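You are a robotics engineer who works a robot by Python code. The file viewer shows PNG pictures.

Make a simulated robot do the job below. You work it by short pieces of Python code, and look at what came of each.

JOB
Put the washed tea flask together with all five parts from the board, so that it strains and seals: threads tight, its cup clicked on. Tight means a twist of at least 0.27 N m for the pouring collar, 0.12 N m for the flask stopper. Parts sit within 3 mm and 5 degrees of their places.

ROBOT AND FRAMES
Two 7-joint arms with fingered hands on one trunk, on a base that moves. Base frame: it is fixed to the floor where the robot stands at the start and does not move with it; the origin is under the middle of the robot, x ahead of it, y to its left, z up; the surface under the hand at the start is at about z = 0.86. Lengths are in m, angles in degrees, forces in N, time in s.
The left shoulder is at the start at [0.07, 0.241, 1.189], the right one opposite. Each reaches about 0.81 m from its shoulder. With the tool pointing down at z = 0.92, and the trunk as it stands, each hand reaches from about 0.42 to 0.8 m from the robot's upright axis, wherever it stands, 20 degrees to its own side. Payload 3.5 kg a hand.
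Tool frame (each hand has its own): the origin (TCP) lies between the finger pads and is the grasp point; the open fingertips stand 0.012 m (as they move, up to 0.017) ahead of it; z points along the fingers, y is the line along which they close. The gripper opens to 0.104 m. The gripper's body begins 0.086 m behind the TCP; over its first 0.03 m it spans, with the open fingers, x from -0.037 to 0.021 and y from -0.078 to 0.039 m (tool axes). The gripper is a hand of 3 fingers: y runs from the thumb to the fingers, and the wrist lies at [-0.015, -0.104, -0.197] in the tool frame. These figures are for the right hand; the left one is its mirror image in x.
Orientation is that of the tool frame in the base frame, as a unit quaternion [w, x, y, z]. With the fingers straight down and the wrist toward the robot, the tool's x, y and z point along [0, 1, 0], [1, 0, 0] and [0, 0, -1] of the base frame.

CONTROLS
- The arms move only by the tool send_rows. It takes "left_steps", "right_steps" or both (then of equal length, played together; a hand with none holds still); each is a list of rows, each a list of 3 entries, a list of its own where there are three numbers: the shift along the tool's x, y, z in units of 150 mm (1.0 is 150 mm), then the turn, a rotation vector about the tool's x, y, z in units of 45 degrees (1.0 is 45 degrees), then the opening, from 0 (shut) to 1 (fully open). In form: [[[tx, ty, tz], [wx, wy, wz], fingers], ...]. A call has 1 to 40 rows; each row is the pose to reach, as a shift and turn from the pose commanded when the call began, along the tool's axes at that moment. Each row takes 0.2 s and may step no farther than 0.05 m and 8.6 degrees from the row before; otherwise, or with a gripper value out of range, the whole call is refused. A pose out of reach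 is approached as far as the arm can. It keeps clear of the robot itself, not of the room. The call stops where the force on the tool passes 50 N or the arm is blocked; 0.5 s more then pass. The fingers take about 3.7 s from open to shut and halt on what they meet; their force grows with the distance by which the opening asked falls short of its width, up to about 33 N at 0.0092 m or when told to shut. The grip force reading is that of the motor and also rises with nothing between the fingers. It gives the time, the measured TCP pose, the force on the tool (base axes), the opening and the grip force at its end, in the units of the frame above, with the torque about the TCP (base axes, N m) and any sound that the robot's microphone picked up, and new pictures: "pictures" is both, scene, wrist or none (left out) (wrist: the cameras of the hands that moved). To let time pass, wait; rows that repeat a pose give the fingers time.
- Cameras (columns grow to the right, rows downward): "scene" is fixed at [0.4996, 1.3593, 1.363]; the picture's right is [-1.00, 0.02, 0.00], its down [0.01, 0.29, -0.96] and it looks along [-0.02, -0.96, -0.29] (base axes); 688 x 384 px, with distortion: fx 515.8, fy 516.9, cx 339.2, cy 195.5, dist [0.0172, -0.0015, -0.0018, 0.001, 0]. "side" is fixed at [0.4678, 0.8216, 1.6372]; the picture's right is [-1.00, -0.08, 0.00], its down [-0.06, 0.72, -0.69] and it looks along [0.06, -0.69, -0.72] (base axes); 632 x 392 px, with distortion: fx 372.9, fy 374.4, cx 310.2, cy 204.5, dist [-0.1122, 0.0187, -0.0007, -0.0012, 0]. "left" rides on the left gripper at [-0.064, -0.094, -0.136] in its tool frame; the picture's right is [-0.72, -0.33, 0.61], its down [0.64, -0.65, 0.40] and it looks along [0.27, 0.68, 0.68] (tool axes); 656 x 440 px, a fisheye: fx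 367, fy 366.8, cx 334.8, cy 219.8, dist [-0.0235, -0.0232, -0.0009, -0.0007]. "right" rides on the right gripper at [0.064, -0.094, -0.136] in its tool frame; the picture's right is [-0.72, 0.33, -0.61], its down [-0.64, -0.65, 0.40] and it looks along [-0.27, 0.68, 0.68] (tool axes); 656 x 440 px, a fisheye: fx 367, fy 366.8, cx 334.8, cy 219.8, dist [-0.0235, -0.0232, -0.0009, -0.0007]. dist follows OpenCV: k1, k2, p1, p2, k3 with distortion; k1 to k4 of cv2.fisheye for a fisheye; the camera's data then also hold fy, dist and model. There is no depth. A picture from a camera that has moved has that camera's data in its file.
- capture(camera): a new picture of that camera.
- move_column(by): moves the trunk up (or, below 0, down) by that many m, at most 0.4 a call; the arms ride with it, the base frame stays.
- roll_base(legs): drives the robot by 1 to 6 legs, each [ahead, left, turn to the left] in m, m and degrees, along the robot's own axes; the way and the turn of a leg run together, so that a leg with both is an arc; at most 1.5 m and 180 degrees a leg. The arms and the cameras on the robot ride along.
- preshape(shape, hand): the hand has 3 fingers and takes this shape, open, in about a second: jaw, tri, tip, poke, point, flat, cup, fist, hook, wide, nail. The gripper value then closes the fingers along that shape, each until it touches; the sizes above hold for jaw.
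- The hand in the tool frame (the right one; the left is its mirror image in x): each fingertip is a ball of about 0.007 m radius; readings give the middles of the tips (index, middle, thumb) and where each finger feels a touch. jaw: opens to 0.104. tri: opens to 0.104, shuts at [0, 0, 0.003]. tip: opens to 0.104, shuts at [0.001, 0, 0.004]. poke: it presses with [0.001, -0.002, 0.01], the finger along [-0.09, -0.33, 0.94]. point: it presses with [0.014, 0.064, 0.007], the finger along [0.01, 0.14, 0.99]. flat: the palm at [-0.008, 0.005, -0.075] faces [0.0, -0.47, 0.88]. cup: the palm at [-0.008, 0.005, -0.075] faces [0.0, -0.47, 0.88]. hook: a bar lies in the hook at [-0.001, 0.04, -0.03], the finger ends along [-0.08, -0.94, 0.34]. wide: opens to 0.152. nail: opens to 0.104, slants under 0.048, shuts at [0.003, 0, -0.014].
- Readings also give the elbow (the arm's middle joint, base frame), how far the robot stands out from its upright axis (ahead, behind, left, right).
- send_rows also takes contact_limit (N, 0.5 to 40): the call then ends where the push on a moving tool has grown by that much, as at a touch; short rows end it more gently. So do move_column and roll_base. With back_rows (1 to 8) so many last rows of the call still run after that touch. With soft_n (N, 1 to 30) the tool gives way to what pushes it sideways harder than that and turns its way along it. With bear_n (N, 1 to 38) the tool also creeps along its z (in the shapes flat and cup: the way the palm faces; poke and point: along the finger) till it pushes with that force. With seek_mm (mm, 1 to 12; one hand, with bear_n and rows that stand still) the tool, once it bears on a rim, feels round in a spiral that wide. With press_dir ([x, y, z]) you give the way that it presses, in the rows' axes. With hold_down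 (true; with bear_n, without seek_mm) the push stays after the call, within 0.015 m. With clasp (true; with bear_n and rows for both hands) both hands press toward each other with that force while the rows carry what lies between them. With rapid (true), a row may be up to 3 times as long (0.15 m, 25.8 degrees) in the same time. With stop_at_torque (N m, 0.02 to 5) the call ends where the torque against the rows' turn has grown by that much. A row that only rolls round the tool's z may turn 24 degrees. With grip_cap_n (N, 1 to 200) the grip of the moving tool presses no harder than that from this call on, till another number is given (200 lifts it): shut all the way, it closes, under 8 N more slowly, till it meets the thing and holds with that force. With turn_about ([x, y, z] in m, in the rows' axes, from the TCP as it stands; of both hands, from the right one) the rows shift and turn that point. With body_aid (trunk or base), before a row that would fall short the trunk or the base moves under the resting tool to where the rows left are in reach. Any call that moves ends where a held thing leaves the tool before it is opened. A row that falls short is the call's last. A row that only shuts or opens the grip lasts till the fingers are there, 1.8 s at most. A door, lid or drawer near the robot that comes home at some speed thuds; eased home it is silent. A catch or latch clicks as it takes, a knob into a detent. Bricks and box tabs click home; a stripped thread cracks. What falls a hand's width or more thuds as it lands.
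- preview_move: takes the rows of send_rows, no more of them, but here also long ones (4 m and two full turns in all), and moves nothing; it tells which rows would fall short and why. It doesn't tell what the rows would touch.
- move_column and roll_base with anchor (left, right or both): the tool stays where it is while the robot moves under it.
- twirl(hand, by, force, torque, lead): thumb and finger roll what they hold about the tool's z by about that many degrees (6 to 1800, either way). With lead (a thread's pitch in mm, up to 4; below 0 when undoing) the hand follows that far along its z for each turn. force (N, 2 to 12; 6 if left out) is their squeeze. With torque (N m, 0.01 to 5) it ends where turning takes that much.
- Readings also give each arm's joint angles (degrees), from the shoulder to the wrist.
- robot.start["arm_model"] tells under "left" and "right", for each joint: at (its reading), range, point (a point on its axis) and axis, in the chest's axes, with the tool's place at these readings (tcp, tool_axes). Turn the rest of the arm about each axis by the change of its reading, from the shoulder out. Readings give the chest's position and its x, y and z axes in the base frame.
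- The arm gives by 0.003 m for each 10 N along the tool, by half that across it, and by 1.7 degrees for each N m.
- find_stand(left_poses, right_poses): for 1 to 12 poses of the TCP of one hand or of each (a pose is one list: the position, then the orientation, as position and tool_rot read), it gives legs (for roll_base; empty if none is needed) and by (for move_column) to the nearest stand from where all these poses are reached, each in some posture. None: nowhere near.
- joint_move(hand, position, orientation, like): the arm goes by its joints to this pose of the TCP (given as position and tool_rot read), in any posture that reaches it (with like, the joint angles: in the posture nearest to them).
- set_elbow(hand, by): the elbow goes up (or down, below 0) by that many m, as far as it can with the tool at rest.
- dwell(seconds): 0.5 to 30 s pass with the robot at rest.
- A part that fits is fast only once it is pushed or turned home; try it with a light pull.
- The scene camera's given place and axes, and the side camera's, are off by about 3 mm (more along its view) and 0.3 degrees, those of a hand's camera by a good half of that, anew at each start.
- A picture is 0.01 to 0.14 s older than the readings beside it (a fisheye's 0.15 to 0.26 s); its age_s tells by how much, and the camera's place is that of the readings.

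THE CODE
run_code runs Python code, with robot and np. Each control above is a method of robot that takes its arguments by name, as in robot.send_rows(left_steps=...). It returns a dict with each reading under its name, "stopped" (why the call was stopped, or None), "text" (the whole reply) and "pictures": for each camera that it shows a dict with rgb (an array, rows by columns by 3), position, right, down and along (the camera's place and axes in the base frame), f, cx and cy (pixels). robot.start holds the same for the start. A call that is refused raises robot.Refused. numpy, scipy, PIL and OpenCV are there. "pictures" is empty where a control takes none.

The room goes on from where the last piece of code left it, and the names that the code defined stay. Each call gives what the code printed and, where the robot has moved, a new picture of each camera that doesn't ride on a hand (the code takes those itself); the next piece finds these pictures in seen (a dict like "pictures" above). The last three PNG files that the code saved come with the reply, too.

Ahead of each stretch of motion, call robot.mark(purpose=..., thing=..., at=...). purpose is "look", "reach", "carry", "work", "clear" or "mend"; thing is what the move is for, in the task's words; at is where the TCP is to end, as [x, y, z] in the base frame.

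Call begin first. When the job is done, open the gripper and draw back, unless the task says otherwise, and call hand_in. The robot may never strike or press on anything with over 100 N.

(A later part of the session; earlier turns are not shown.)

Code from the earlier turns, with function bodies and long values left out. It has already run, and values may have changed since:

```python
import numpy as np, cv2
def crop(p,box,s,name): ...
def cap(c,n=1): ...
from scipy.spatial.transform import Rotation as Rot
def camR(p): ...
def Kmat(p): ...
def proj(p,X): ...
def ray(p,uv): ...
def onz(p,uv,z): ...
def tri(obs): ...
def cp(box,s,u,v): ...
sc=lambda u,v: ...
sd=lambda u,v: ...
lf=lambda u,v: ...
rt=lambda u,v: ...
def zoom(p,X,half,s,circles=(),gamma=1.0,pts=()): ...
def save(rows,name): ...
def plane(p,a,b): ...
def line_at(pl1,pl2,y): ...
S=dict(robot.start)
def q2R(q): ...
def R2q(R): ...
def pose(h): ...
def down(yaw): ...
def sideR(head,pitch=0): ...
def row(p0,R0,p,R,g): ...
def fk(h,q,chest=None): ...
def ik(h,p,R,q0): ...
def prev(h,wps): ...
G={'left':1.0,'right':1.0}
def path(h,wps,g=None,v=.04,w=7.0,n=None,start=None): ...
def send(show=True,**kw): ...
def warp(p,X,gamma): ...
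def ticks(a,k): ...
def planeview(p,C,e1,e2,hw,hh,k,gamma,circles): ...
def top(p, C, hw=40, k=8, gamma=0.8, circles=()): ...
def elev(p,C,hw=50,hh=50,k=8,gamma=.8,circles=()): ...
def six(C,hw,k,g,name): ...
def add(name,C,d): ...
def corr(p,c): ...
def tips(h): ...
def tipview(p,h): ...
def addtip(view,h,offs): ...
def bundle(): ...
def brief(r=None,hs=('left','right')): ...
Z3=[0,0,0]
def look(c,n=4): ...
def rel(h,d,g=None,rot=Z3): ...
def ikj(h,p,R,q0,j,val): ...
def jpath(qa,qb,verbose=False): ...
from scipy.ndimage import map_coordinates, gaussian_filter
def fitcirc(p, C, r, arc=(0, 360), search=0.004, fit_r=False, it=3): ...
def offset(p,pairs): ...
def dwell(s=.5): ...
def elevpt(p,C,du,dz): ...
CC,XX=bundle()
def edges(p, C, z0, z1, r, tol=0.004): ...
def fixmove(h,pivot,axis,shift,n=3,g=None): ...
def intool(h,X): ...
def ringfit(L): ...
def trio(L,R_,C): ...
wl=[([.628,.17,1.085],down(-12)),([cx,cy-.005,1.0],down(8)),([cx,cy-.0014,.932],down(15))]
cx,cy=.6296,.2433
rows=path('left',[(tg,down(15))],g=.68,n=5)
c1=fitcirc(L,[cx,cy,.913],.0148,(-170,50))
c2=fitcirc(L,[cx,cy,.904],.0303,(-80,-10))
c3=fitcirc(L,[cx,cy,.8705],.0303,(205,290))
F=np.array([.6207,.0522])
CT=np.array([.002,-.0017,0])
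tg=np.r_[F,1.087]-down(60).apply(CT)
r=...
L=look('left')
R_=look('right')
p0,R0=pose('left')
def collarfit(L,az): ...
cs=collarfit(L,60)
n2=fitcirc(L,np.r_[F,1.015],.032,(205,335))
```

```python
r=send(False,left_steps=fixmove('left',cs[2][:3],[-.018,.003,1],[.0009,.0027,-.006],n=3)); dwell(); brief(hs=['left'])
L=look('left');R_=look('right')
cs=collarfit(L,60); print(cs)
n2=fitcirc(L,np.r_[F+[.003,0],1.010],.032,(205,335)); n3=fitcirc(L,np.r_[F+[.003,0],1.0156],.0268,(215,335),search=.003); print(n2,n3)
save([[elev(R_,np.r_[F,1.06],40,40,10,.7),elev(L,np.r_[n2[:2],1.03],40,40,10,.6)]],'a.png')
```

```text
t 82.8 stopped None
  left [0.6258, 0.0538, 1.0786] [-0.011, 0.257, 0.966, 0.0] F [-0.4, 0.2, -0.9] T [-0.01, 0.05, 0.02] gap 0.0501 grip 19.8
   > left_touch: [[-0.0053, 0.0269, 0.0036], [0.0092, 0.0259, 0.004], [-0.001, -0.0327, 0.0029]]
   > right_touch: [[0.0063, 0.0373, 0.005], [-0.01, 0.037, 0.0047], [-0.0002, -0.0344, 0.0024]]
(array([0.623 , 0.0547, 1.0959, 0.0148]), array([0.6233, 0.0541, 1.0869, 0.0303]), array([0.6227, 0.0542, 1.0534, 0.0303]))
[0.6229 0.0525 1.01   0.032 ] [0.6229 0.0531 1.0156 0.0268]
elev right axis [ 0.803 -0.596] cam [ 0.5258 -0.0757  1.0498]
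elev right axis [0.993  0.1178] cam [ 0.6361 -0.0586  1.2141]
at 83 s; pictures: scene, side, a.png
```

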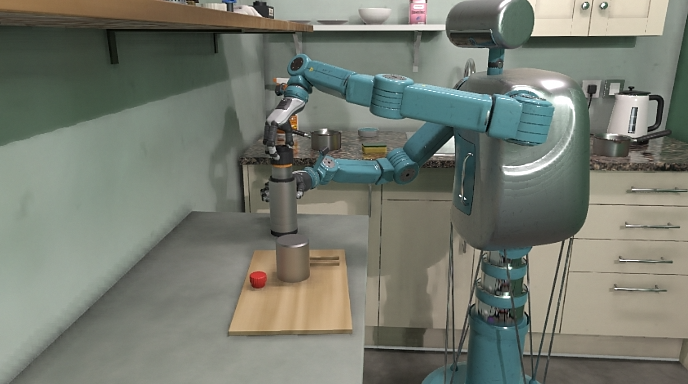

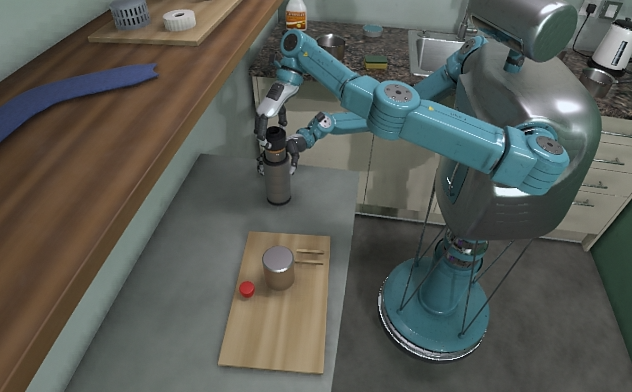

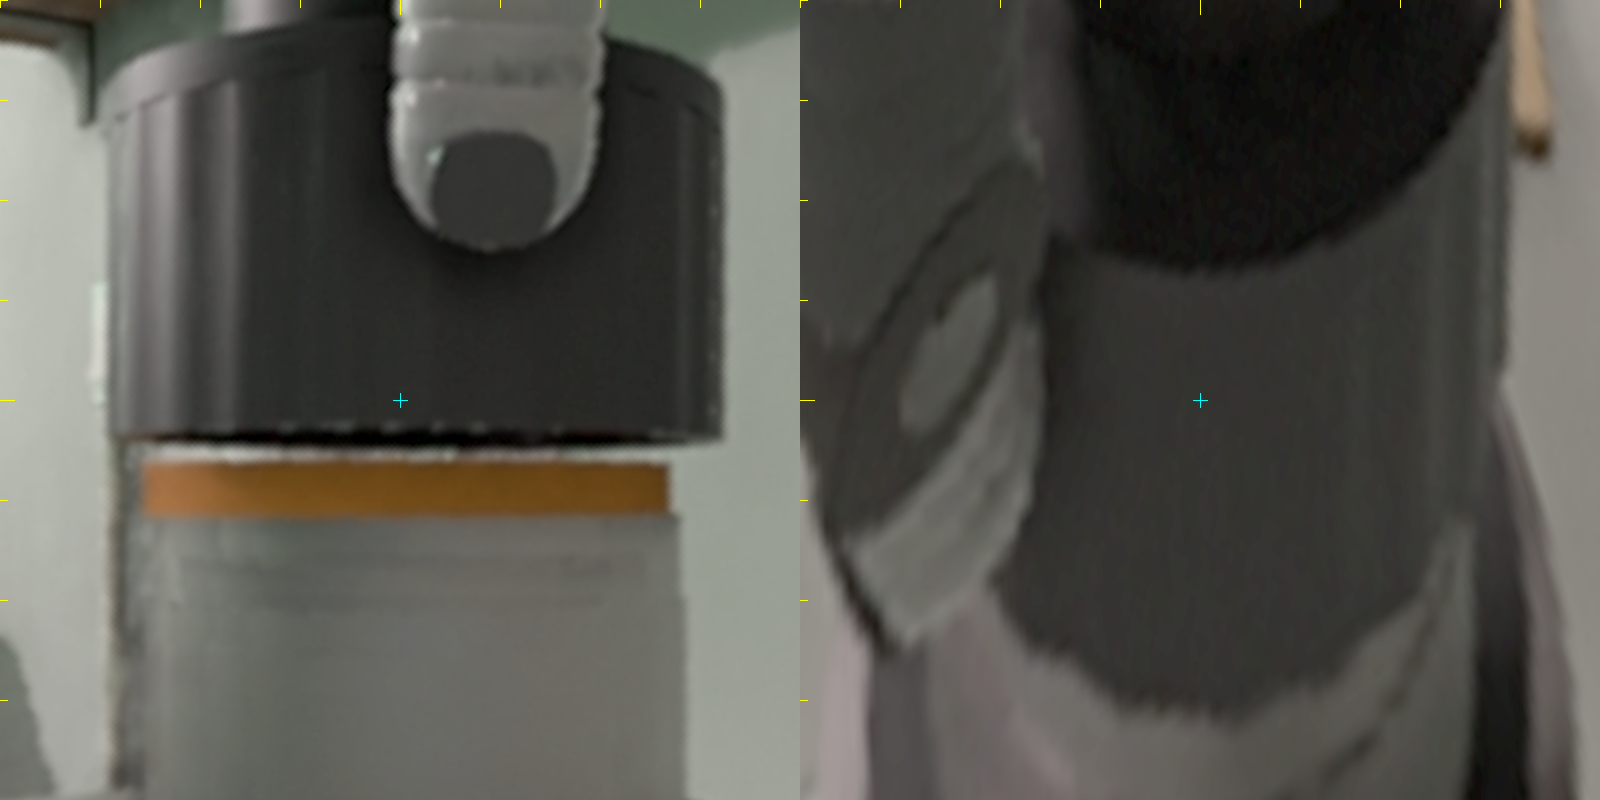

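```python
r=send(False,left_steps=[rel('left',[-.0002,.0005,-dz]) for dz in np.r_[.001,.003,np.arange(.006,.0331,.003)]],contact_limit=4); dwell(); print(r['stopped']); brief(); print(S.get('left_mean force'),S.get('right_mean force'))
L=look('left');R_=look('right')
save([[elev(R_,np.r_[F,1.04],40,40,10,.7),top(L,np.r_[F,1.05],50,8,.6)]],'a.png')
```

```text
stopped in row 12 (left hand): the force on the tool changed by as much as was asked; the commanded pose now lies on the row's line, as far along as the tool got
t 86.1 stopped None
  left [0.6256, 0.0551, 1.0552] [-0.01, 0.257, 0.966, 0.0] F [0.2, 0.5, -0.2] T [0.01, -0.01, 0.02] gap 0.0503 grip 20.4
  right [0.6205, 0.0512, 0.9634] [-0.452, 0.542, 0.542, 0.458] F [-0.1, 0.3, -0.2] T [-0.01, 0.0, 0.02] gap 0.0603 grip 27.8
   > left_touch: [[-0.0067, 0.028, 0.0043], [0.0083, 0.0262, 0.0048], [-0.0006, -0.0325, 0.0031]]
   > right_touch: [[0.0058, 0.0371, 0.0048], [-0.0114, 0.0375, 0.0047], [0.0011, -0.0344, 0.0016]]
[0.43, -0.54, 0.32] [-0.08, 0.58, 0.2]
elev right axis [ 0.802  -0.5973] cam [ 0.5257 -0.0754  1.0499]
at 86 s; pictures: scene, side, a.png
```

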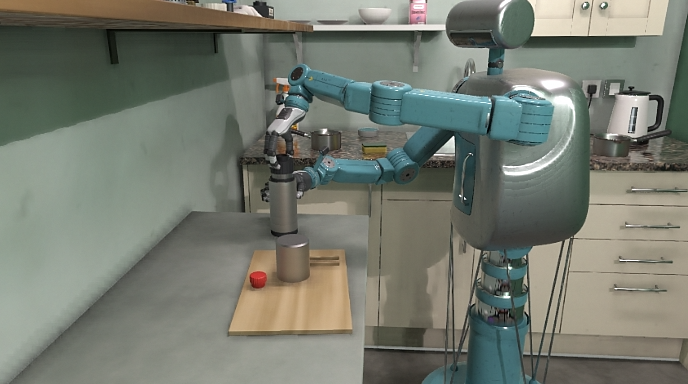

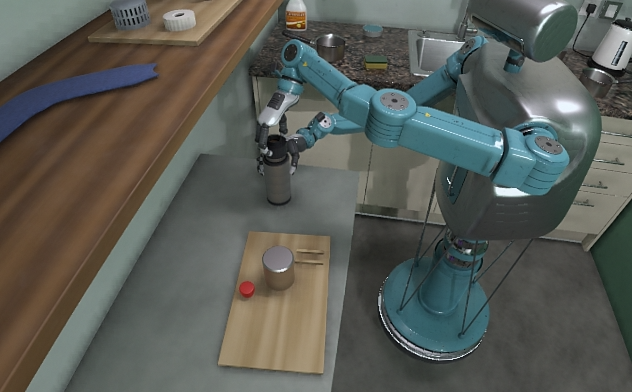

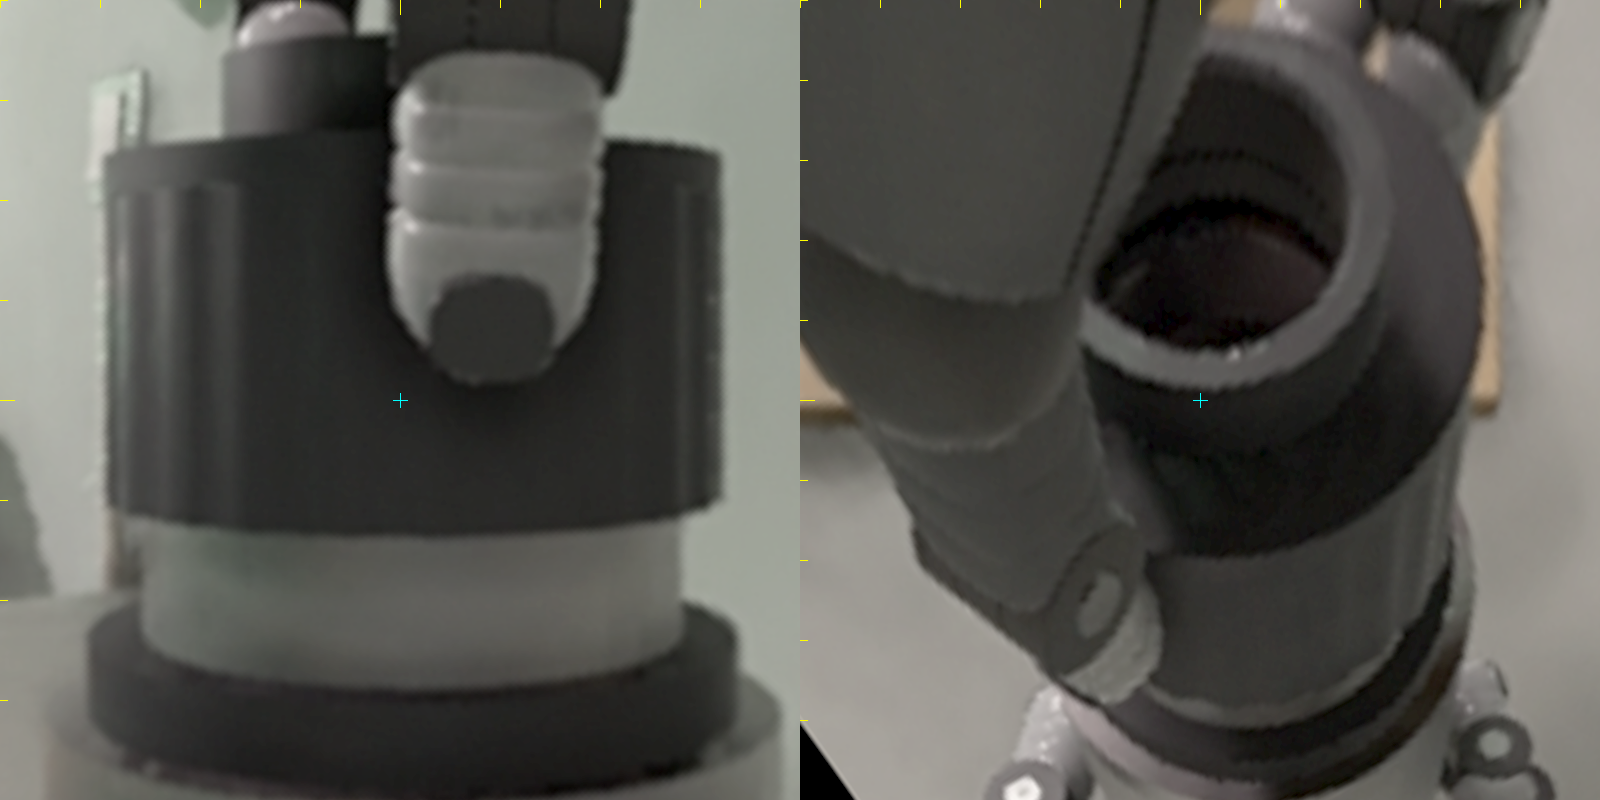

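```python
def turnrows(deg,step,CT,drift=(0,0,0),g=None):
    p0,R0=pose('left'); c=p0+R0.apply(CT); n=int(np.ceil(abs(deg)/step)); rows=[]
    for i in range(1,n+1):
        dR=Rot.from_rotvec([0,0,-np.radians(deg*i/n)]); rows.append(row(p0,R0,c+dR.apply(p0-c)+np.array(drift)*i/n,dR*R0,G['left'] if g is None else g))
    return rows
def yaw(): y=pose('left')[1].apply([0,1,0]); return np.degrees(np.arctan2(y[1],y[0]))
robot.mark(purpose='work',thing='pouring collar',at=[.621,.052,1.052])
r=send(False,left_steps=turnrows(85,6.5,CT,(-.002,-.0018,0)),bear_n=4,stop_at_torque=.22); brief(); print(yaw(),S['left_fingertips'])
R2_=look('right')
save([[elev(R_,np.r_[F,1.04],40,40,10,.7),elev(R2_,np.r_[F,1.04],40,40,10,.7)]],'a.png')
```

```text
t 89.4 stopped None
  left [0.6225, 0.051, 1.0537] [-0.004, 0.842, 0.54, 0.01] F [2.6, -0.2, 4.0] T [-0.01, -0.04, -0.01] gap 0.0506 grip 20.1
  right [0.6198, 0.0502, 0.9638] [-0.451, 0.542, 0.542, 0.457] F [-2.4, 0.2, 0.1] T [0.03, -0.03, -0.02] gap 0.0601 grip 28.1
   > left_touch: [[-0.0051, 0.0267, 0.0036], [0.0101, 0.026, 0.0038], [0.0, -0.0334, 0.0032]]
   > right_touch: [[0.007, 0.037, 0.0047], [-0.0095, 0.0357, 0.0042], [-0.0003, -0.0345, 0.0023]]
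   > left joints allow a turn about the tool's z of: [60.0, -90.0]
-24.655905568624746 [[-0.0051, 0.0318, 0.0037], [0.011, 0.031, 0.0043], [-0.0001, -0.0377, 0.0032]]
elev right axis [ 0.802  -0.5973] cam [ 0.5257 -0.0754  1.0499]
elev right axis [ 0.8006 -0.5992] cam [ 0.5253 -0.0753  1.0482]
at 89 s; pictures: scene, side, a.png
```

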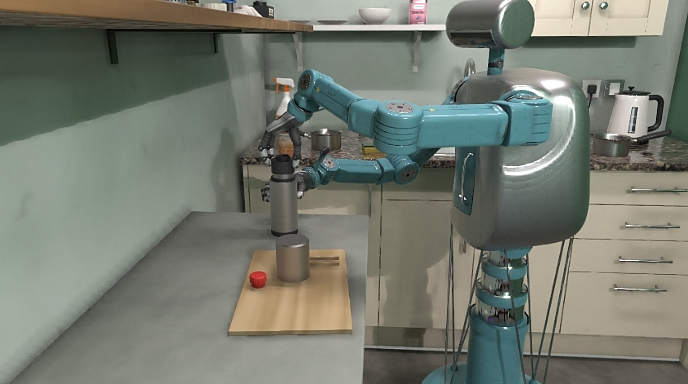

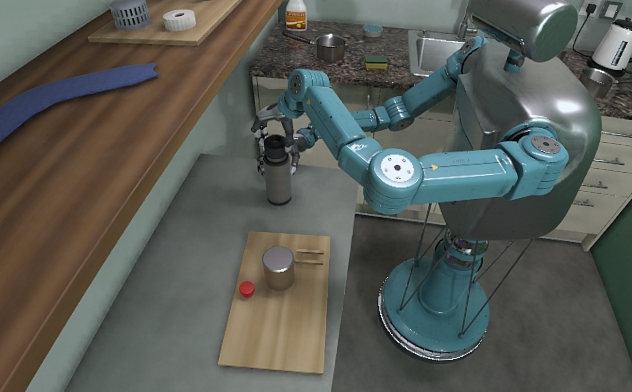

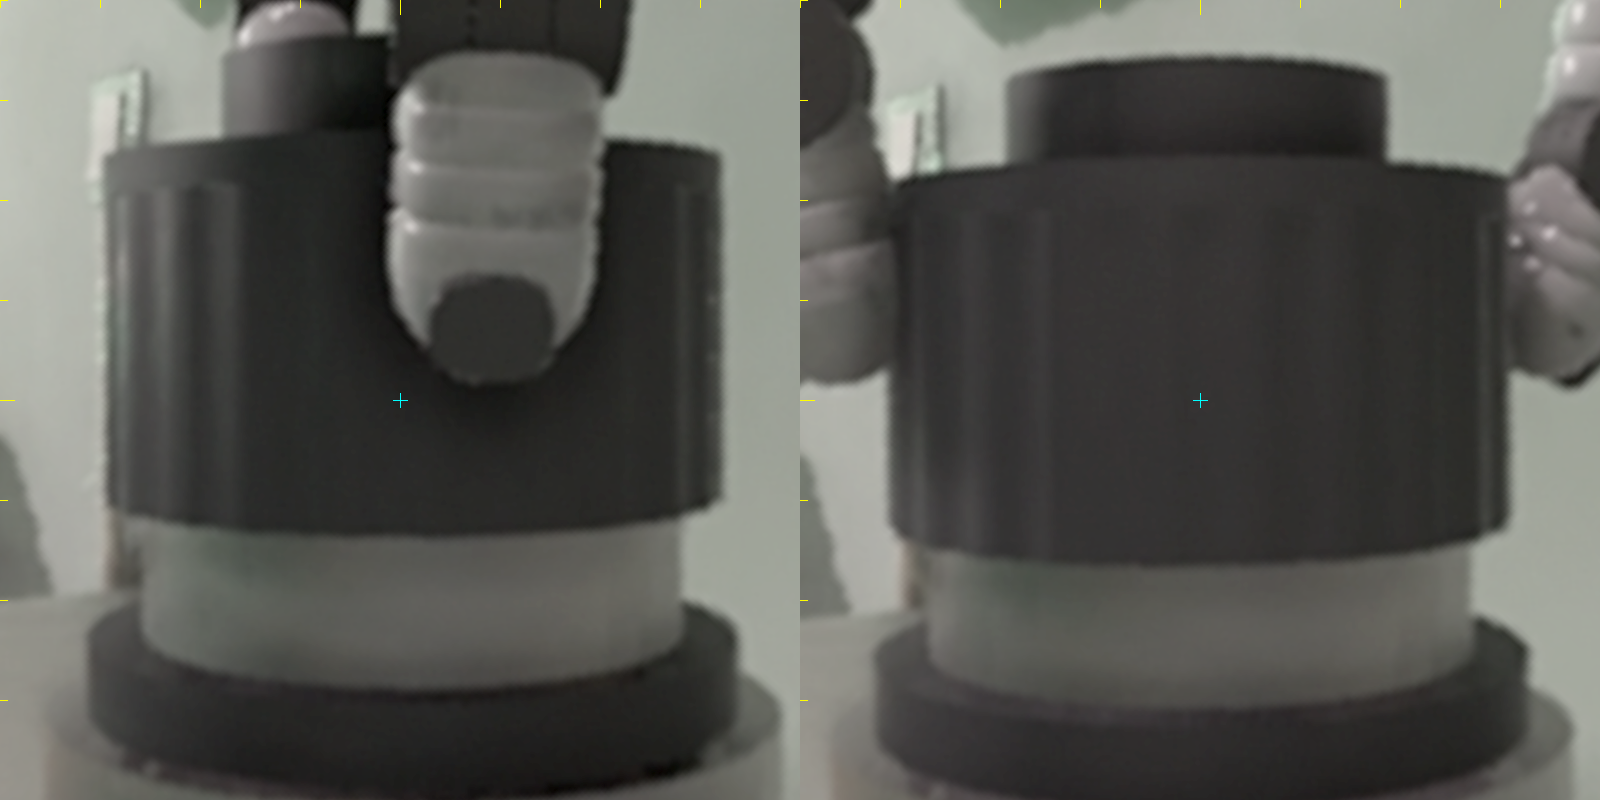

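```python
RFIX=dict(R_)
def rlook():
    p=dict(RFIX); p['rgb']=cap('right',4)['rgb']; return p
def gapmm(p):
    C=np.r_[F,1.04]; d=C-p['position']; d[2]=0; d/=np.linalg.norm(d); e1=np.array([d[1],-d[0],0])
    a=planeview(p,C,e1,np.array([0,0,-1.]),40,40,10,.7,()).astype(float).mean(2)[:,370:450].mean(1)
    g=gaussian_filter(a,2,order=1); i=520+g[520:680].argmax(); j=i+g[i:740].argmin(); return i,j,(j-i)/10*.81
print(gapmm(R_),gapmm(rlook()))
r=send(False,left_steps=turnrows(58,6.5,CT,(.0003,0,0)),bear_n=4,stop_at_torque=.22); brief(); print(yaw(),S['left_fingertips'],S['left_joint angles'])
R2_=rlook(); print(gapmm(R2_))
save([[elev(R2_,np.r_[F,1.04],50,50,8,.7)]],'a.png')
```

```text
(np.int64(536), np.int64(689), np.float64(12.393)) (np.int64(550), np.int64(692), np.float64(11.502))
t 91.7 stopped None
  left [0.6198, 0.0507, 1.0529] [0.004, 0.998, 0.064, 0.008] F [1.3, -0.2, 3.2] T [0.04, 0.02, 0.02] gap 0.0502 grip 19.8
  right [0.6201, 0.0503, 0.9637] [-0.451, 0.542, 0.541, 0.458] F [-3.9, -0.2, -0.1] T [0.02, -0.04, -0.06] gap 0.0601 grip 27.9
   > left_touch: [[-0.0048, 0.0265, 0.0044], [0.0083, 0.0255, 0.003], [-0.0002, -0.0325, 0.0037]]
   > right_touch: [[0.005, 0.0369, 0.0056], [-0.0091, 0.0358, 0.0042], [-0.0002, -0.0345, 0.0017]]
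   > left joints allow a turn about the tool's z of: [10.0, -150.0]
-82.66547943220532 [[-0.0062, 0.031, 0.0045], [0.011, 0.031, 0.0043], [-0.0001, -0.0377, 0.0032]] [94.4, 10.4, -62.4, 44.5, 96.5, -81.5, -50.9]
(np.int64(554), np.int64(690), np.float64(11.016))
elev right axis [ 0.802  -0.5973] cam [ 0.5257 -0.0754  1.0499]
at 92 s; pictures: scene, side, a.png
```

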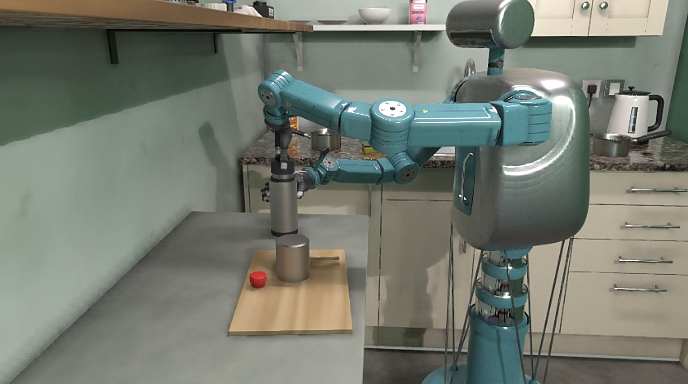

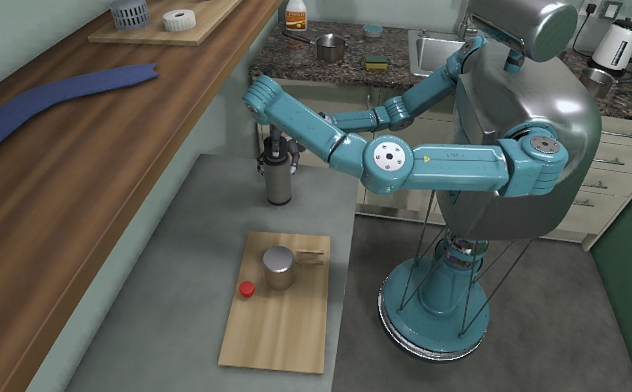

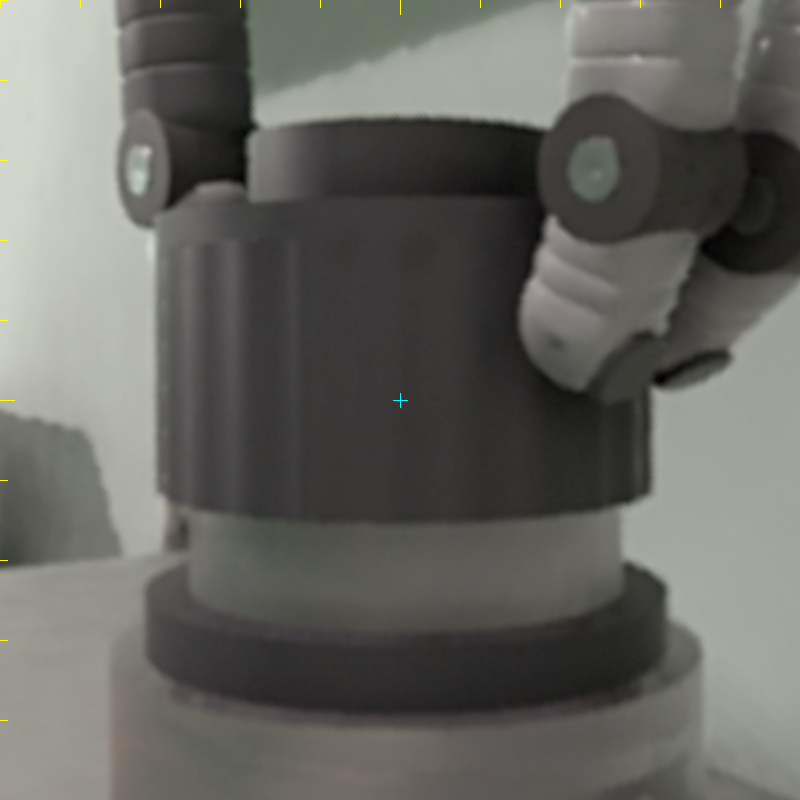

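```python
def swingback(tgt_c,yaw1,z,gopen,CT,step=14):
    p0,R0=pose('left'); c0=p0+R0.apply(CT); y0=yaw(); n=int(np.ceil(abs(yaw1-y0)/step)); c1=np.r_[tgt_c,z]
    rows=[rel('left',Z3,gopen),row(p0,R0,c0-down(y0+5).apply(CT),down(y0+5),gopen)]
    for i in range(1,n+1):
        u=i/n; y=y0+5+(yaw1-y0-9)*u; rows.append(row(p0,R0,c0+(c1-c0)*u-down(y).apply(CT),down(y),gopen))
    rows.append(row(p0,R0,c1-down(yaw1).apply(CT),down(yaw1),gopen))
    return rows
def regrip(tgt_c,yaw1,z,gopen,CT,capn):
    for step in(14,8):
        rows=swingback(tgt_c,yaw1,z,gopen,CT,step); rows.append([rows[-1][0],rows[-1][1],0.0])
        try: return send(False,left_steps=rows,grip_cap_n=capn)
        except robot.Refused as e: print('refused',e)
r=regrip([.6225,.0535],58,1.054,.68,CT,20); brief(); print(yaw(),S['left_fingertips'],gapmm(rlook()))
```

```text
t 98.1 stopped None
  left [0.626, 0.0542, 1.0537] [0.0, 0.279, 0.96, 0.002] F [1.1, 0.2, 0.8] T [-0.04, 0.04, -0.04] gap 0.0514 grip 19.6
  right [0.6212, 0.0497, 0.9632] [-0.452, 0.542, 0.542, 0.456] F [-1.5, -0.1, 0.6] T [0.02, -0.04, 0.0] gap 0.0601 grip 27.5
   > left_touch: [[-0.0051, 0.0267, 0.0034], [0.0113, 0.026, 0.0045], [0.0007, -0.034, 0.0038]]
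   > right_touch: [[0.0058, 0.0365, 0.0047], [-0.0106, 0.0358, 0.0038], [0.0001, -0.034, 0.0021]]
   > left joints allow a turn about the tool's z of: [140.0, -10.0]
57.589506350457825 [[-0.0062, 0.031, 0.0045], [0.0117, 0.0315, 0.004], [-0.0002, -0.0365, 0.0031]] (np.int64(554), np.int64(692), np.float64(11.178))
at 98 s; pictures: scene, side
```

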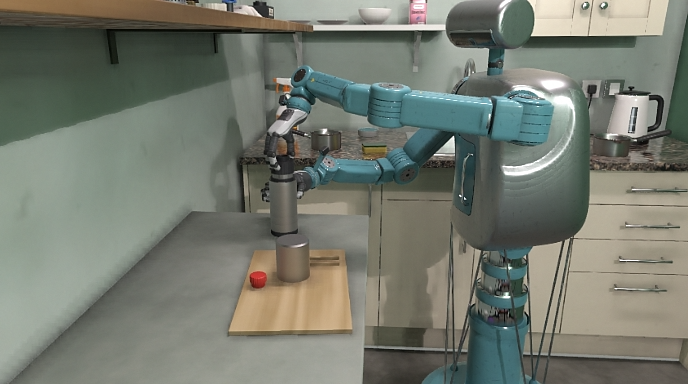

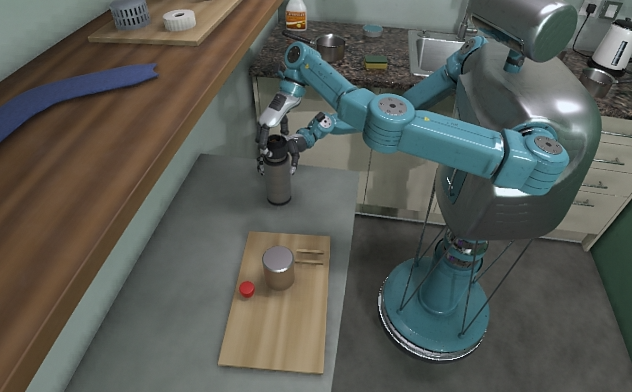

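```python
CT=np.array([.002,-.0015,0])
def stroke(deg,step,stop,drift=(-.0008,-.0015,0),bear=3):
    y0=yaw(); r=send(False,left_steps=turnrows(deg,step,CT,drift),bear_n=bear,stop_at_torque=stop); brief(); print('turned',y0-yaw(),'yaw',yaw(),S['left_fingertips'],gapmm(rlook())); return r
r=stroke(140,6,.18)
```

```text
t 103.3 stopped None
  left [0.6193, 0.0492, 1.0511] [0.003, 0.998, 0.07, 0.004] F [2.7, -1.2, 3.5] T [-0.05, -0.05, 0.01] gap 0.0493 grip 19.7
  right [0.6207, 0.0499, 0.9633] [-0.451, 0.542, 0.542, 0.457] F [-3.3, 0.2, 0.5] T [-0.02, -0.05, 0.0] gap 0.0601 grip 27.8
   > left_touch: [[-0.0053, 0.0261, 0.0039], [0.0107, 0.0262, 0.0044], [0.0009, -0.0336, 0.0027]]
   > right_touch: [[0.0056, 0.0365, 0.005], [-0.0104, 0.0357, 0.0034], [-0.0004, -0.0355, 0.0029]]
   > left joints allow a turn about the tool's z of: [10.0, -150.0]
turned 139.56658037694592 yaw -81.97707402648808 [[-0.0062, 0.031, 0.0045], [0.0117, 0.0315, 0.004], [0.0013, -0.0359, 0.0028]] (np.int64(569), np.int64(691), np.float64(9.882))
at 103 s; pictures: scene, side
```

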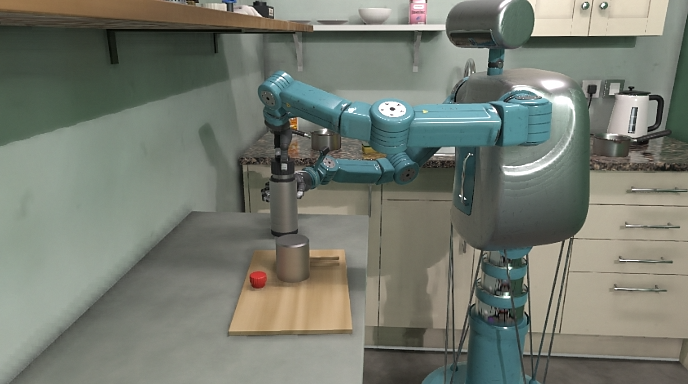

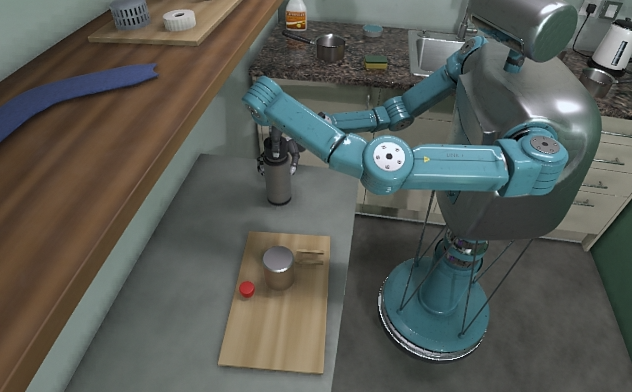

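```python
r=regrip([.6228,.0535],58,1.0528,.68,CT,20); brief(hs=['left']); print(yaw())
if r['stopped'] is None and S['left_finger_gap']>.045: r=stroke(140,5,.18,drift=(0,-.0018,0))
```

```text
t 109.6 stopped None
  left [0.6255, 0.0545, 1.0487] [-0.006, 0.276, 0.961, 0.0] F [-1.1, 0.6, -0.2] T [-0.08, 0.08, 0.04] gap 0.0516 grip 20.0
   > left_touch: [[-0.0062, 0.0264, 0.004], [0.0104, 0.0258, 0.0039], [0.0001, -0.0332, 0.0027]]
   > right_touch: [[0.0059, 0.0371, 0.0051], [-0.0112, 0.0355, 0.0041], [-0.0002, -0.0345, 0.0029]]
   > left joints allow a turn about the tool's z of: [140.0, -10.0]
57.952875491849056
t 115.7 stopped None
  left [0.6227, 0.0511, 1.0489] [0.002, 0.998, 0.068, 0.009] F [-0.4, -1.5, 3.6] T [0.0, -0.01, -0.01] gap 0.0495 grip 20.5
  right [0.6209, 0.0505, 0.9638] [-0.451, 0.542, 0.541, 0.458] F [0.1, 2.6, 0.4] T [-0.01, -0.02, -0.06] gap 0.0601 grip 28.0
   > left_touch: [[-0.0051, 0.0253, 0.004], [0.0109, 0.0254, 0.0038], [0.0005, -0.0331, 0.003]]
   > right_touch: [[0.0064, 0.0368, 0.0051], [-0.0116, 0.0355, 0.0043], [-0.0004, -0.0336, 0.0025]]
   > left joints allow a turn about the tool's z of: [10.0, -150.0]
turned 140.15972318207918 yaw -82.20684769023013 [[-0.0061, 0.0299, 0.0045], [0.0115, 0.031, 0.0038], [0.0002, -0.0382, 0.0033]] (np.int64(581), np.int64(689), np.float64(8.748000000000001))
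at 116 s; pictures: scene, side
```

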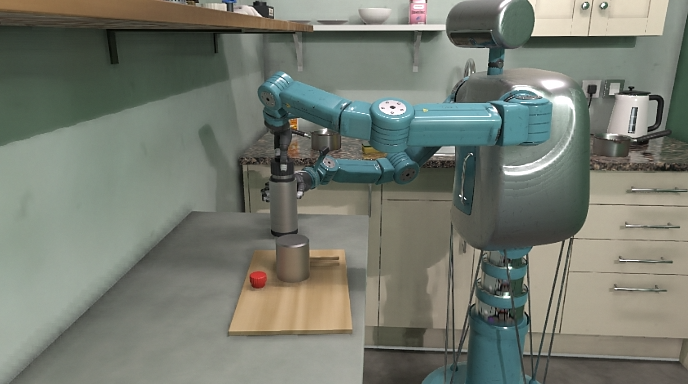

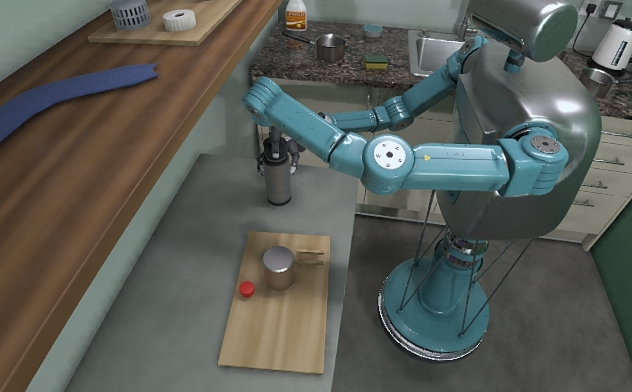

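```python
r=regrip([.6228,.0535],58,1.0515,.68,CT,20); brief(hs=['left']); print(yaw())
if r['stopped'] is None and S['left_finger_gap']>.045: r=stroke(140,5,.18,drift=(0,-.002,0))
```

```text
t 121.2 stopped None
  left [0.6237, 0.0543, 1.0492] [-0.004, 0.278, 0.961, 0.004] F [0.7, -2.0, -0.8] T [-0.05, 0.04, -0.02] gap 0.0528 grip 19.8
   > left_touch: [[-0.0057, 0.0295, 0.0046], [0.0092, 0.028, 0.0039], [0.0002, -0.0309, 0.0027]]
   > right_touch: [[0.0054, 0.0365, 0.0051], [-0.0111, 0.0365, 0.0032], [0.0001, -0.0338, 0.0012]]
   > left joints allow a turn about the tool's z of: [140.0, -10.0]
57.730041782291806
t 127.2 stopped None
  left [0.6206, 0.0513, 1.0485] [0.002, 0.997, 0.073, 0.009] F [1.8, 3.2, 2.5] T [0.09, 0.0, 0.03] gap 0.0509 grip 20.2
  right [0.6212, 0.049, 0.9645] [-0.451, 0.542, 0.541, 0.458] F [-3.2, -2.7, 0.5] T [0.04, -0.03, -0.07] gap 0.0596 grip 27.5
   > left_touch: [[-0.0051, 0.0292, 0.0033], [0.0098, 0.0279, 0.0033], [0.0011, -0.0308, 0.0029]]
   > right_touch: [[0.0066, 0.037, 0.0059], [-0.0108, 0.0359, 0.0039], [-0.0002, -0.0338, 0.0021]]
   > left joints allow a turn about the tool's z of: [10.0, -150.0]
turned 139.35731760664453 yaw -81.62727582435274 [[-0.0065, 0.0331, 0.0044], [0.0105, 0.0324, 0.0038], [0.0014, -0.0359, 0.0026]] (np.int64(600), np.int64(693), np.float64(7.533000000000001))
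at 127 s; pictures: scene, side
```

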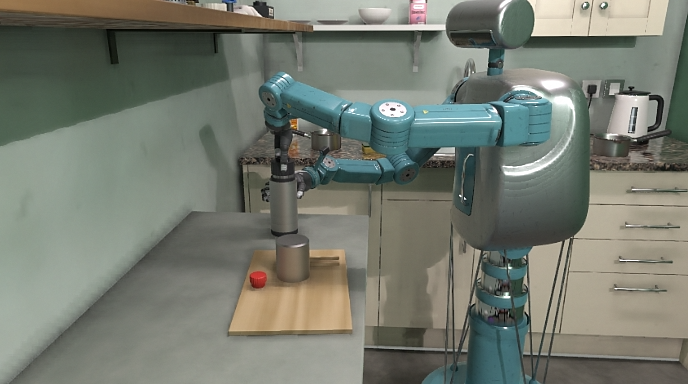

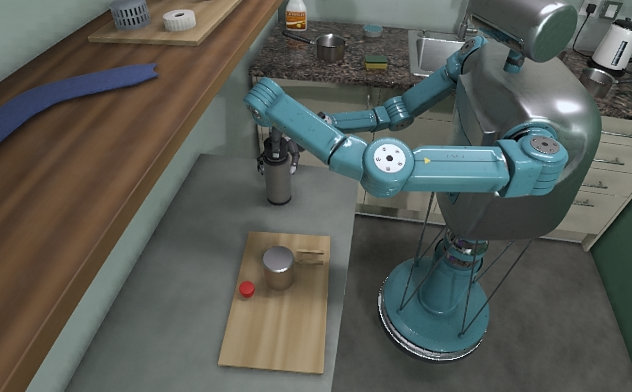

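```python
def ctfromtips():
    t=np.array(S['left_fingertips']); m=(t[0]+t[1])/2; return np.array([(m[0]+t[2][0])/2+.0004,(m[1]+t[2][1])/2+.0013,0])
r=regrip([.6228,.0535],58,1.0505,.68,np.array([.002,-.0015,0]),20); brief(hs=['left']); CT=ctfromtips(); print(yaw(),CT)
if r['stopped'] is None and S['left_finger_gap']>.045: r=stroke(140,4,.18,drift=(0,-.0018,0))
```

```text
t 133.3 stopped None
  left [0.6239, 0.0525, 1.0492] [-0.005, 0.277, 0.961, -0.002] F [-0.6, 0.1, -0.3] T [-0.01, 0.01, -0.01] gap 0.0519 grip 19.7
   > left_touch: [[-0.0066, 0.0296, 0.0038], [0.0102, 0.027, 0.0037], [0.0004, -0.0301, 0.0031]]
   > right_touch: [[0.0068, 0.0366, 0.005], [-0.0104, 0.036, 0.0042], [0.0006, -0.0345, 0.0022]]
   > left joints allow a turn about the tool's z of: [140.0, -10.0]
57.84326537516205 [0.0016 0.     0.    ]
t 140.8 stopped None
  left [0.622, 0.0509, 1.0475] [-0.002, 0.998, 0.065, 0.007] F [0.3, 0.4, 2.4] T [0.07, 0.0, 0.03] gap 0.0508 grip 19.8
  right [0.6216, 0.05, 0.9648] [-0.451, 0.542, 0.541, 0.458] F [-0.2, -0.7, 0.3] T [-0.02, -0.09, -0.05] gap 0.0597 grip 27.9
   > left_touch: [[-0.0059, 0.0292, 0.0047], [0.0105, 0.0279, 0.0047], [0.0003, -0.0313, 0.0027]]
   > right_touch: [[0.0057, 0.0374, 0.0052], [-0.0111, 0.0362, 0.0037], [0.0001, -0.0337, 0.0014]]
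   > left joints allow a turn about the tool's z of: [10.0, -150.0]
turned 140.38915765110855 yaw -82.5458922759465 [[-0.006, 0.0332, 0.0044], [0.0123, 0.0332, 0.0041], [0.0006, -0.0351, 0.0023]] (np.int64(616), np.int64(694), np.float64(6.3180000000000005))
at 141 s; pictures: scene, side
```

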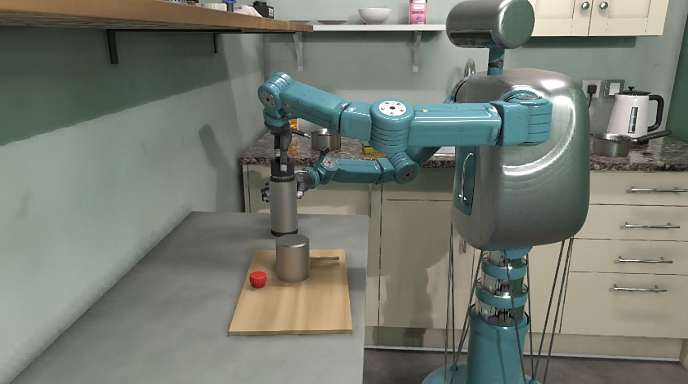

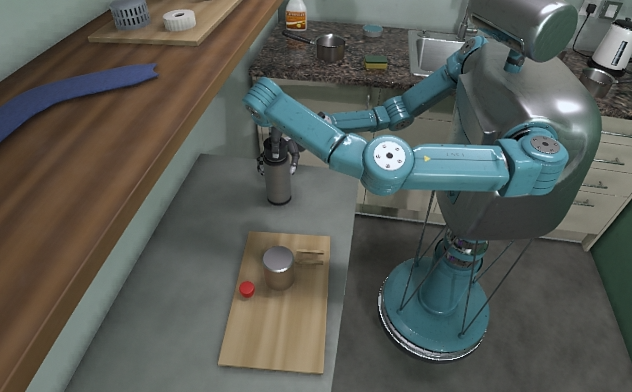

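```python
r=regrip([.6226,.0533],45,1.049,.68,np.array([.002,-.001,0]),20); brief(hs=['left']); CT=ctfromtips(); print(yaw(),CT)
if r['stopped'] is None and S['left_finger_gap']>.045: r=stroke(126,3.5,.18,drift=(0,-.0016,0))
save([[elev(rlook(),np.r_[F,1.04],50,50,8,.7)]],'a.png')
```

```text
t 146.1 stopped None
  left [0.6229, 0.053, 1.0484] [-0.002, 0.382, 0.924, 0.0] F [-0.1, 0.1, 0.1] T [0.0, -0.01, -0.06] gap 0.0515 grip 20.0
   > left_touch: [[-0.0053, 0.0304, 0.0038], [0.0083, 0.0286, 0.004], [0.0004, -0.0297, 0.0033]]
   > right_touch: [[0.0064, 0.0369, 0.0049], [-0.0111, 0.036, 0.0042], [-0.0008, -0.0336, 0.0018]]
   > left joints allow a turn about the tool's z of: [130.0, -20.0]
45.07781047638976 [ 0.0018 -0.0001  0.    ]
t 149.3 stopped stopped in row 12 (left hand): the torque grew by the amount asked; the commanded pose is now the measured one
  left [0.6226, 0.0526, 1.048] [-0.002, 0.671, 0.741, 0.001] F [0.9, -0.4, 1.4] T [0.03, -0.01, 0.14] gap 0.051 grip 20.0
  right [0.6217, 0.0501, 0.9646] [-0.449, 0.544, 0.54, 0.46] F [-1.6, 0.5, 0.8] T [-0.02, 0.0, -0.11] gap 0.0597 grip 27.7
   > left_touch: [[-0.0052, 0.0294, 0.0037], [0.009, 0.0292, 0.0037], [-0.0002, -0.0298, 0.0029]]
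   > right_touch: [[0.006, 0.0376, 0.0055], [-0.0116, 0.0361, 0.0051], [-0.0001, -0.0341, 0.0021]]
   > left joints allow a turn about the tool's z of: [90.0, -60.0]
   > stopped in row 12 (left hand): the torque grew by the amount asked; the commanded pose is now the measured one
turned 39.40142444133073 yaw 5.676386035059024 [[-0.006, 0.0332, 0.0044], [0.0107, 0.0332, 0.0042], [0.0004, -0.0359, 0.0024]] (np.int64(619), np.int64(694), np.float64(6.075))
elev right axis [ 0.802  -0.5973] cam [ 0.5257 -0.0754  1.0499]
at 149 s; pictures: scene, side, a.png
```

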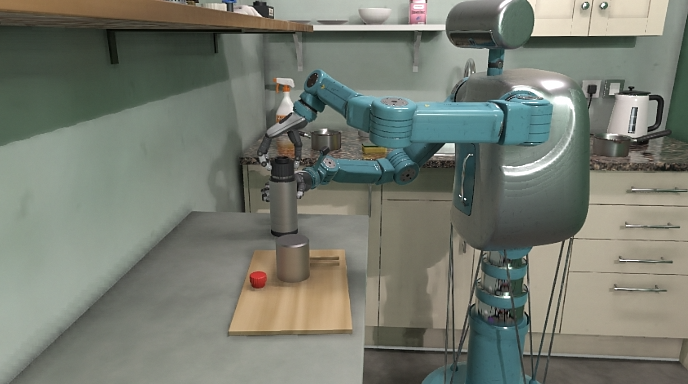

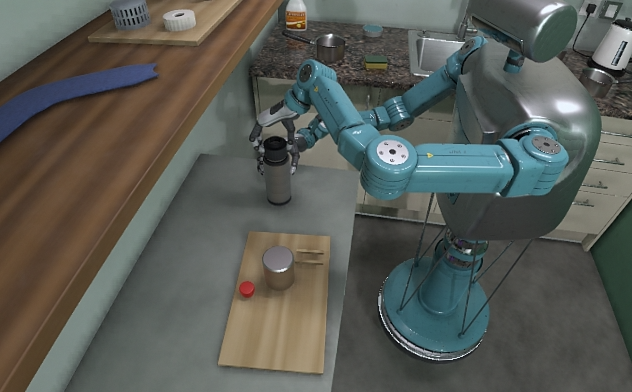

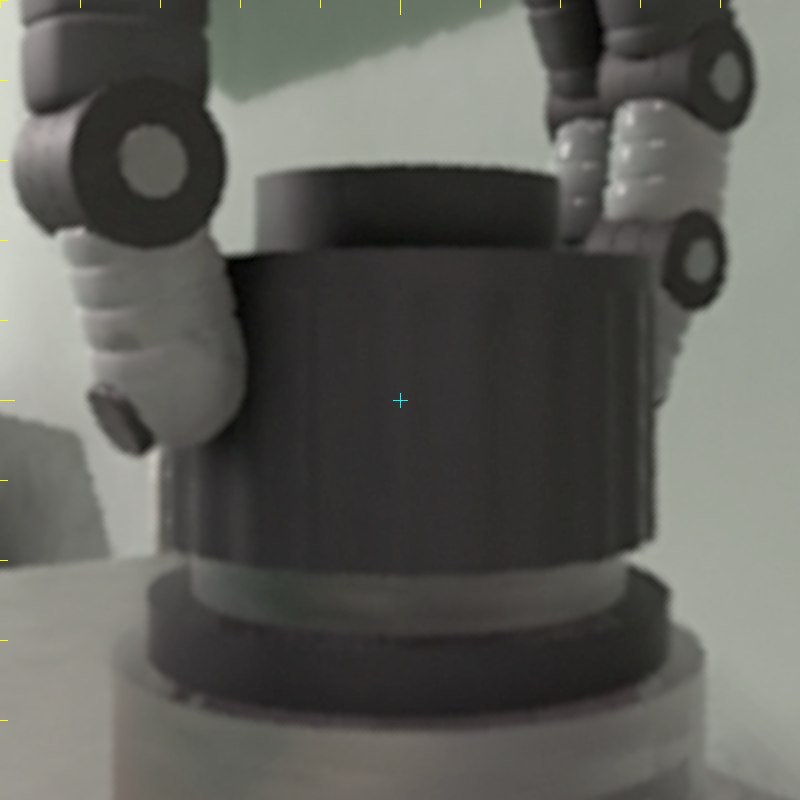

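```python
def tighten(target,stepdeg,guard,maxn=10):
    for i in range(maxn):
        y0=yaw(); r=send(False,left_steps=turnrows(stepdeg,1.5,CT),stop_at_torque=guard)
        tl,tr=S['left_ft_torque'][2],S['right_ft_torque'][2]
        print(round(yaw(),1),'T',tl,tr,'F',S['left_force'],S['left_finger_force'],S['left_fingertips'],r['stopped'],[l for l in r['text'].split('\n') if 'heard' in l])
        if tl>=target or 'heard' in r['text'] or r['stopped']: break
tighten(.37,4,.2,8); print(gapmm(rlook()),S['right_fingertips'])
```

```text
1.9 T 0.22 -0.2 F [1.2, 0.2, 1.4] 19.8 [[-0.006, 0.0332, 0.0044], [0.0107, 0.0332, 0.0042], [-0.0013, -0.0353, 0.0035]] None []
-2.1 T 0.33 -0.25 F [0.3, -1.4, 0.3] 19.9 [[-0.006, 0.0332, 0.0044], [0.0107, 0.0332, 0.0042], [-0.0013, -0.0353, 0.0035]] None []
-6.1 T 0.42 -0.4 F [1.2, 0.0, 0.2] 20.0 [[-0.006, 0.0332, 0.0044], [0.0107, 0.0332, 0.0042], [-0.0013, -0.0353, 0.0035]] None []
(np.int64(618), np.int64(693), np.float64(6.075)) [[0.006, 0.0411, 0.0046], [-0.011, 0.0415, 0.0035], [0.0008, -0.0389, 0.003]]
at 152 s; pictures: scene, side
```

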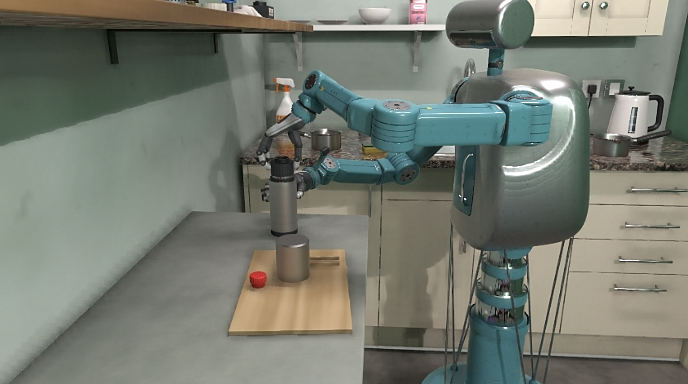

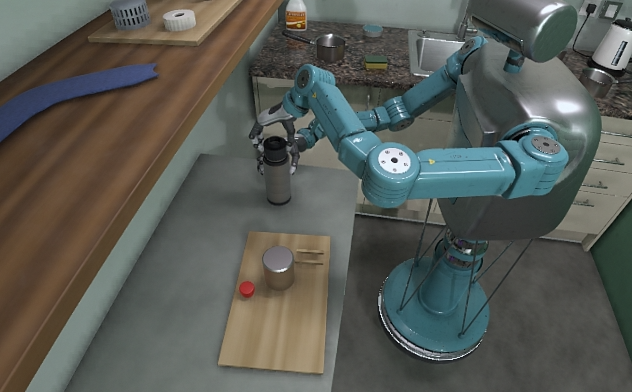

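```python
robot.mark(purpose='clear',thing='pouring collar',at=[.622,.053,1.10])
r=send(False,left_steps=[rel('left',Z3,.68)]); brief()
px,py=XX['stopper'][:2]
wl=[([.622,.056,1.10],down(-7)),([.64,.27,1.08],down(-20)),([px+.004,py+.004,1.0],down(-28)),([px,py,.918],down(-28))]
t=prev('left',wl+[([px,py,.891],down(-28)),([px,py,1.0],down(-28)),(np.r_[F,1.1],down(55))]); print(t)
if t.startswith('every'):
    robot.mark(purpose='reach',thing='flask stopper',at=[px,py,.891])
    rows=path('left',wl,g=.48)
    for q in rows[:3]: q[2]=.68
    r=send(False,left_steps=rows); dwell(); brief(hs=['left']); print(S['left_joint angles'],S['left_fingertips'])
    L=look('left');R_=look('right')
    c1=fitcirc(L,XX['stopper'],.017,(-100,60),fit_r=True); print(c1,intool('left',c1))
    save([[top(L,XX['stopper'],35,9,.8,[c1]),elev(R_,XX['stopper'],35,35,9,.8,[c1]),elev(look('scene'),XX['stopper'],35,35,9,.8,[c1])]],'a.png')
    save([[elev(rlook(),np.r_[F,1.04],50,50,8,.7)]],'b.png')
```

```text
t 153.2 stopped None
  left [0.6232, 0.0518, 1.0475] [-0.001, 0.747, 0.665, 0.004] F [-0.3, 0.7, 0.4] T [0.02, 0.04, -0.03] gap 0.0709 grip 0.1
  right [0.6219, 0.05, 0.9646] [-0.451, 0.543, 0.54, 0.459] F [-0.3, -0.1, 0.1] T [0.02, 0.04, -0.08] gap 0.0596 grip 28.2
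   > right_touch: [[0.0058, 0.0374, 0.005], [-0.0098, 0.0355, 0.0036], [-0.0003, -0.0343, 0.0015]]
   > left joints allow a turn about the tool's z of: [80.0, -70.0]
every row is in reach
left fingertips at the last pose, as now bent (base frame): [[0.649, 0.084, 1.095], [0.636, 0.094, 1.095], [0.596, 0.016, 1.097]]
t 157.4 stopped None
  left [0.6461, 0.383, 0.9158] [-0.002, 0.856, 0.516, -0.003] F [0.1, 0.1, 0.4] T [-0.01, 0.0, 0.0] gap 0.0496 grip 0.0
   > right_touch: [[0.0057, 0.0368, 0.0052], [-0.0118, 0.0357, 0.0042], [0.0004, -0.033, 0.002]]
[77.9, 47.6, -65.8, 56.4, 89.5, -56.4, -26.5] [[-0.0063, 0.0317, 0.004], [0.0116, 0.0318, 0.0039], [-0.0003, -0.0327, 0.0027]]
[0.6482 0.3813 0.8934 0.0171] [-0.4194  2.8082 22.3426]
elev right axis [ 0.9649 -0.2627] cam [ 0.5252 -0.0746  1.0488]
elev right axis [-0.9884 -0.152 ] cam [0.4989 1.3567 1.3625]
elev right axis [ 0.802  -0.5973] cam [ 0.5257 -0.0754  1.0499]
at 157 s; pictures: scene, side, a.png, b.png
```

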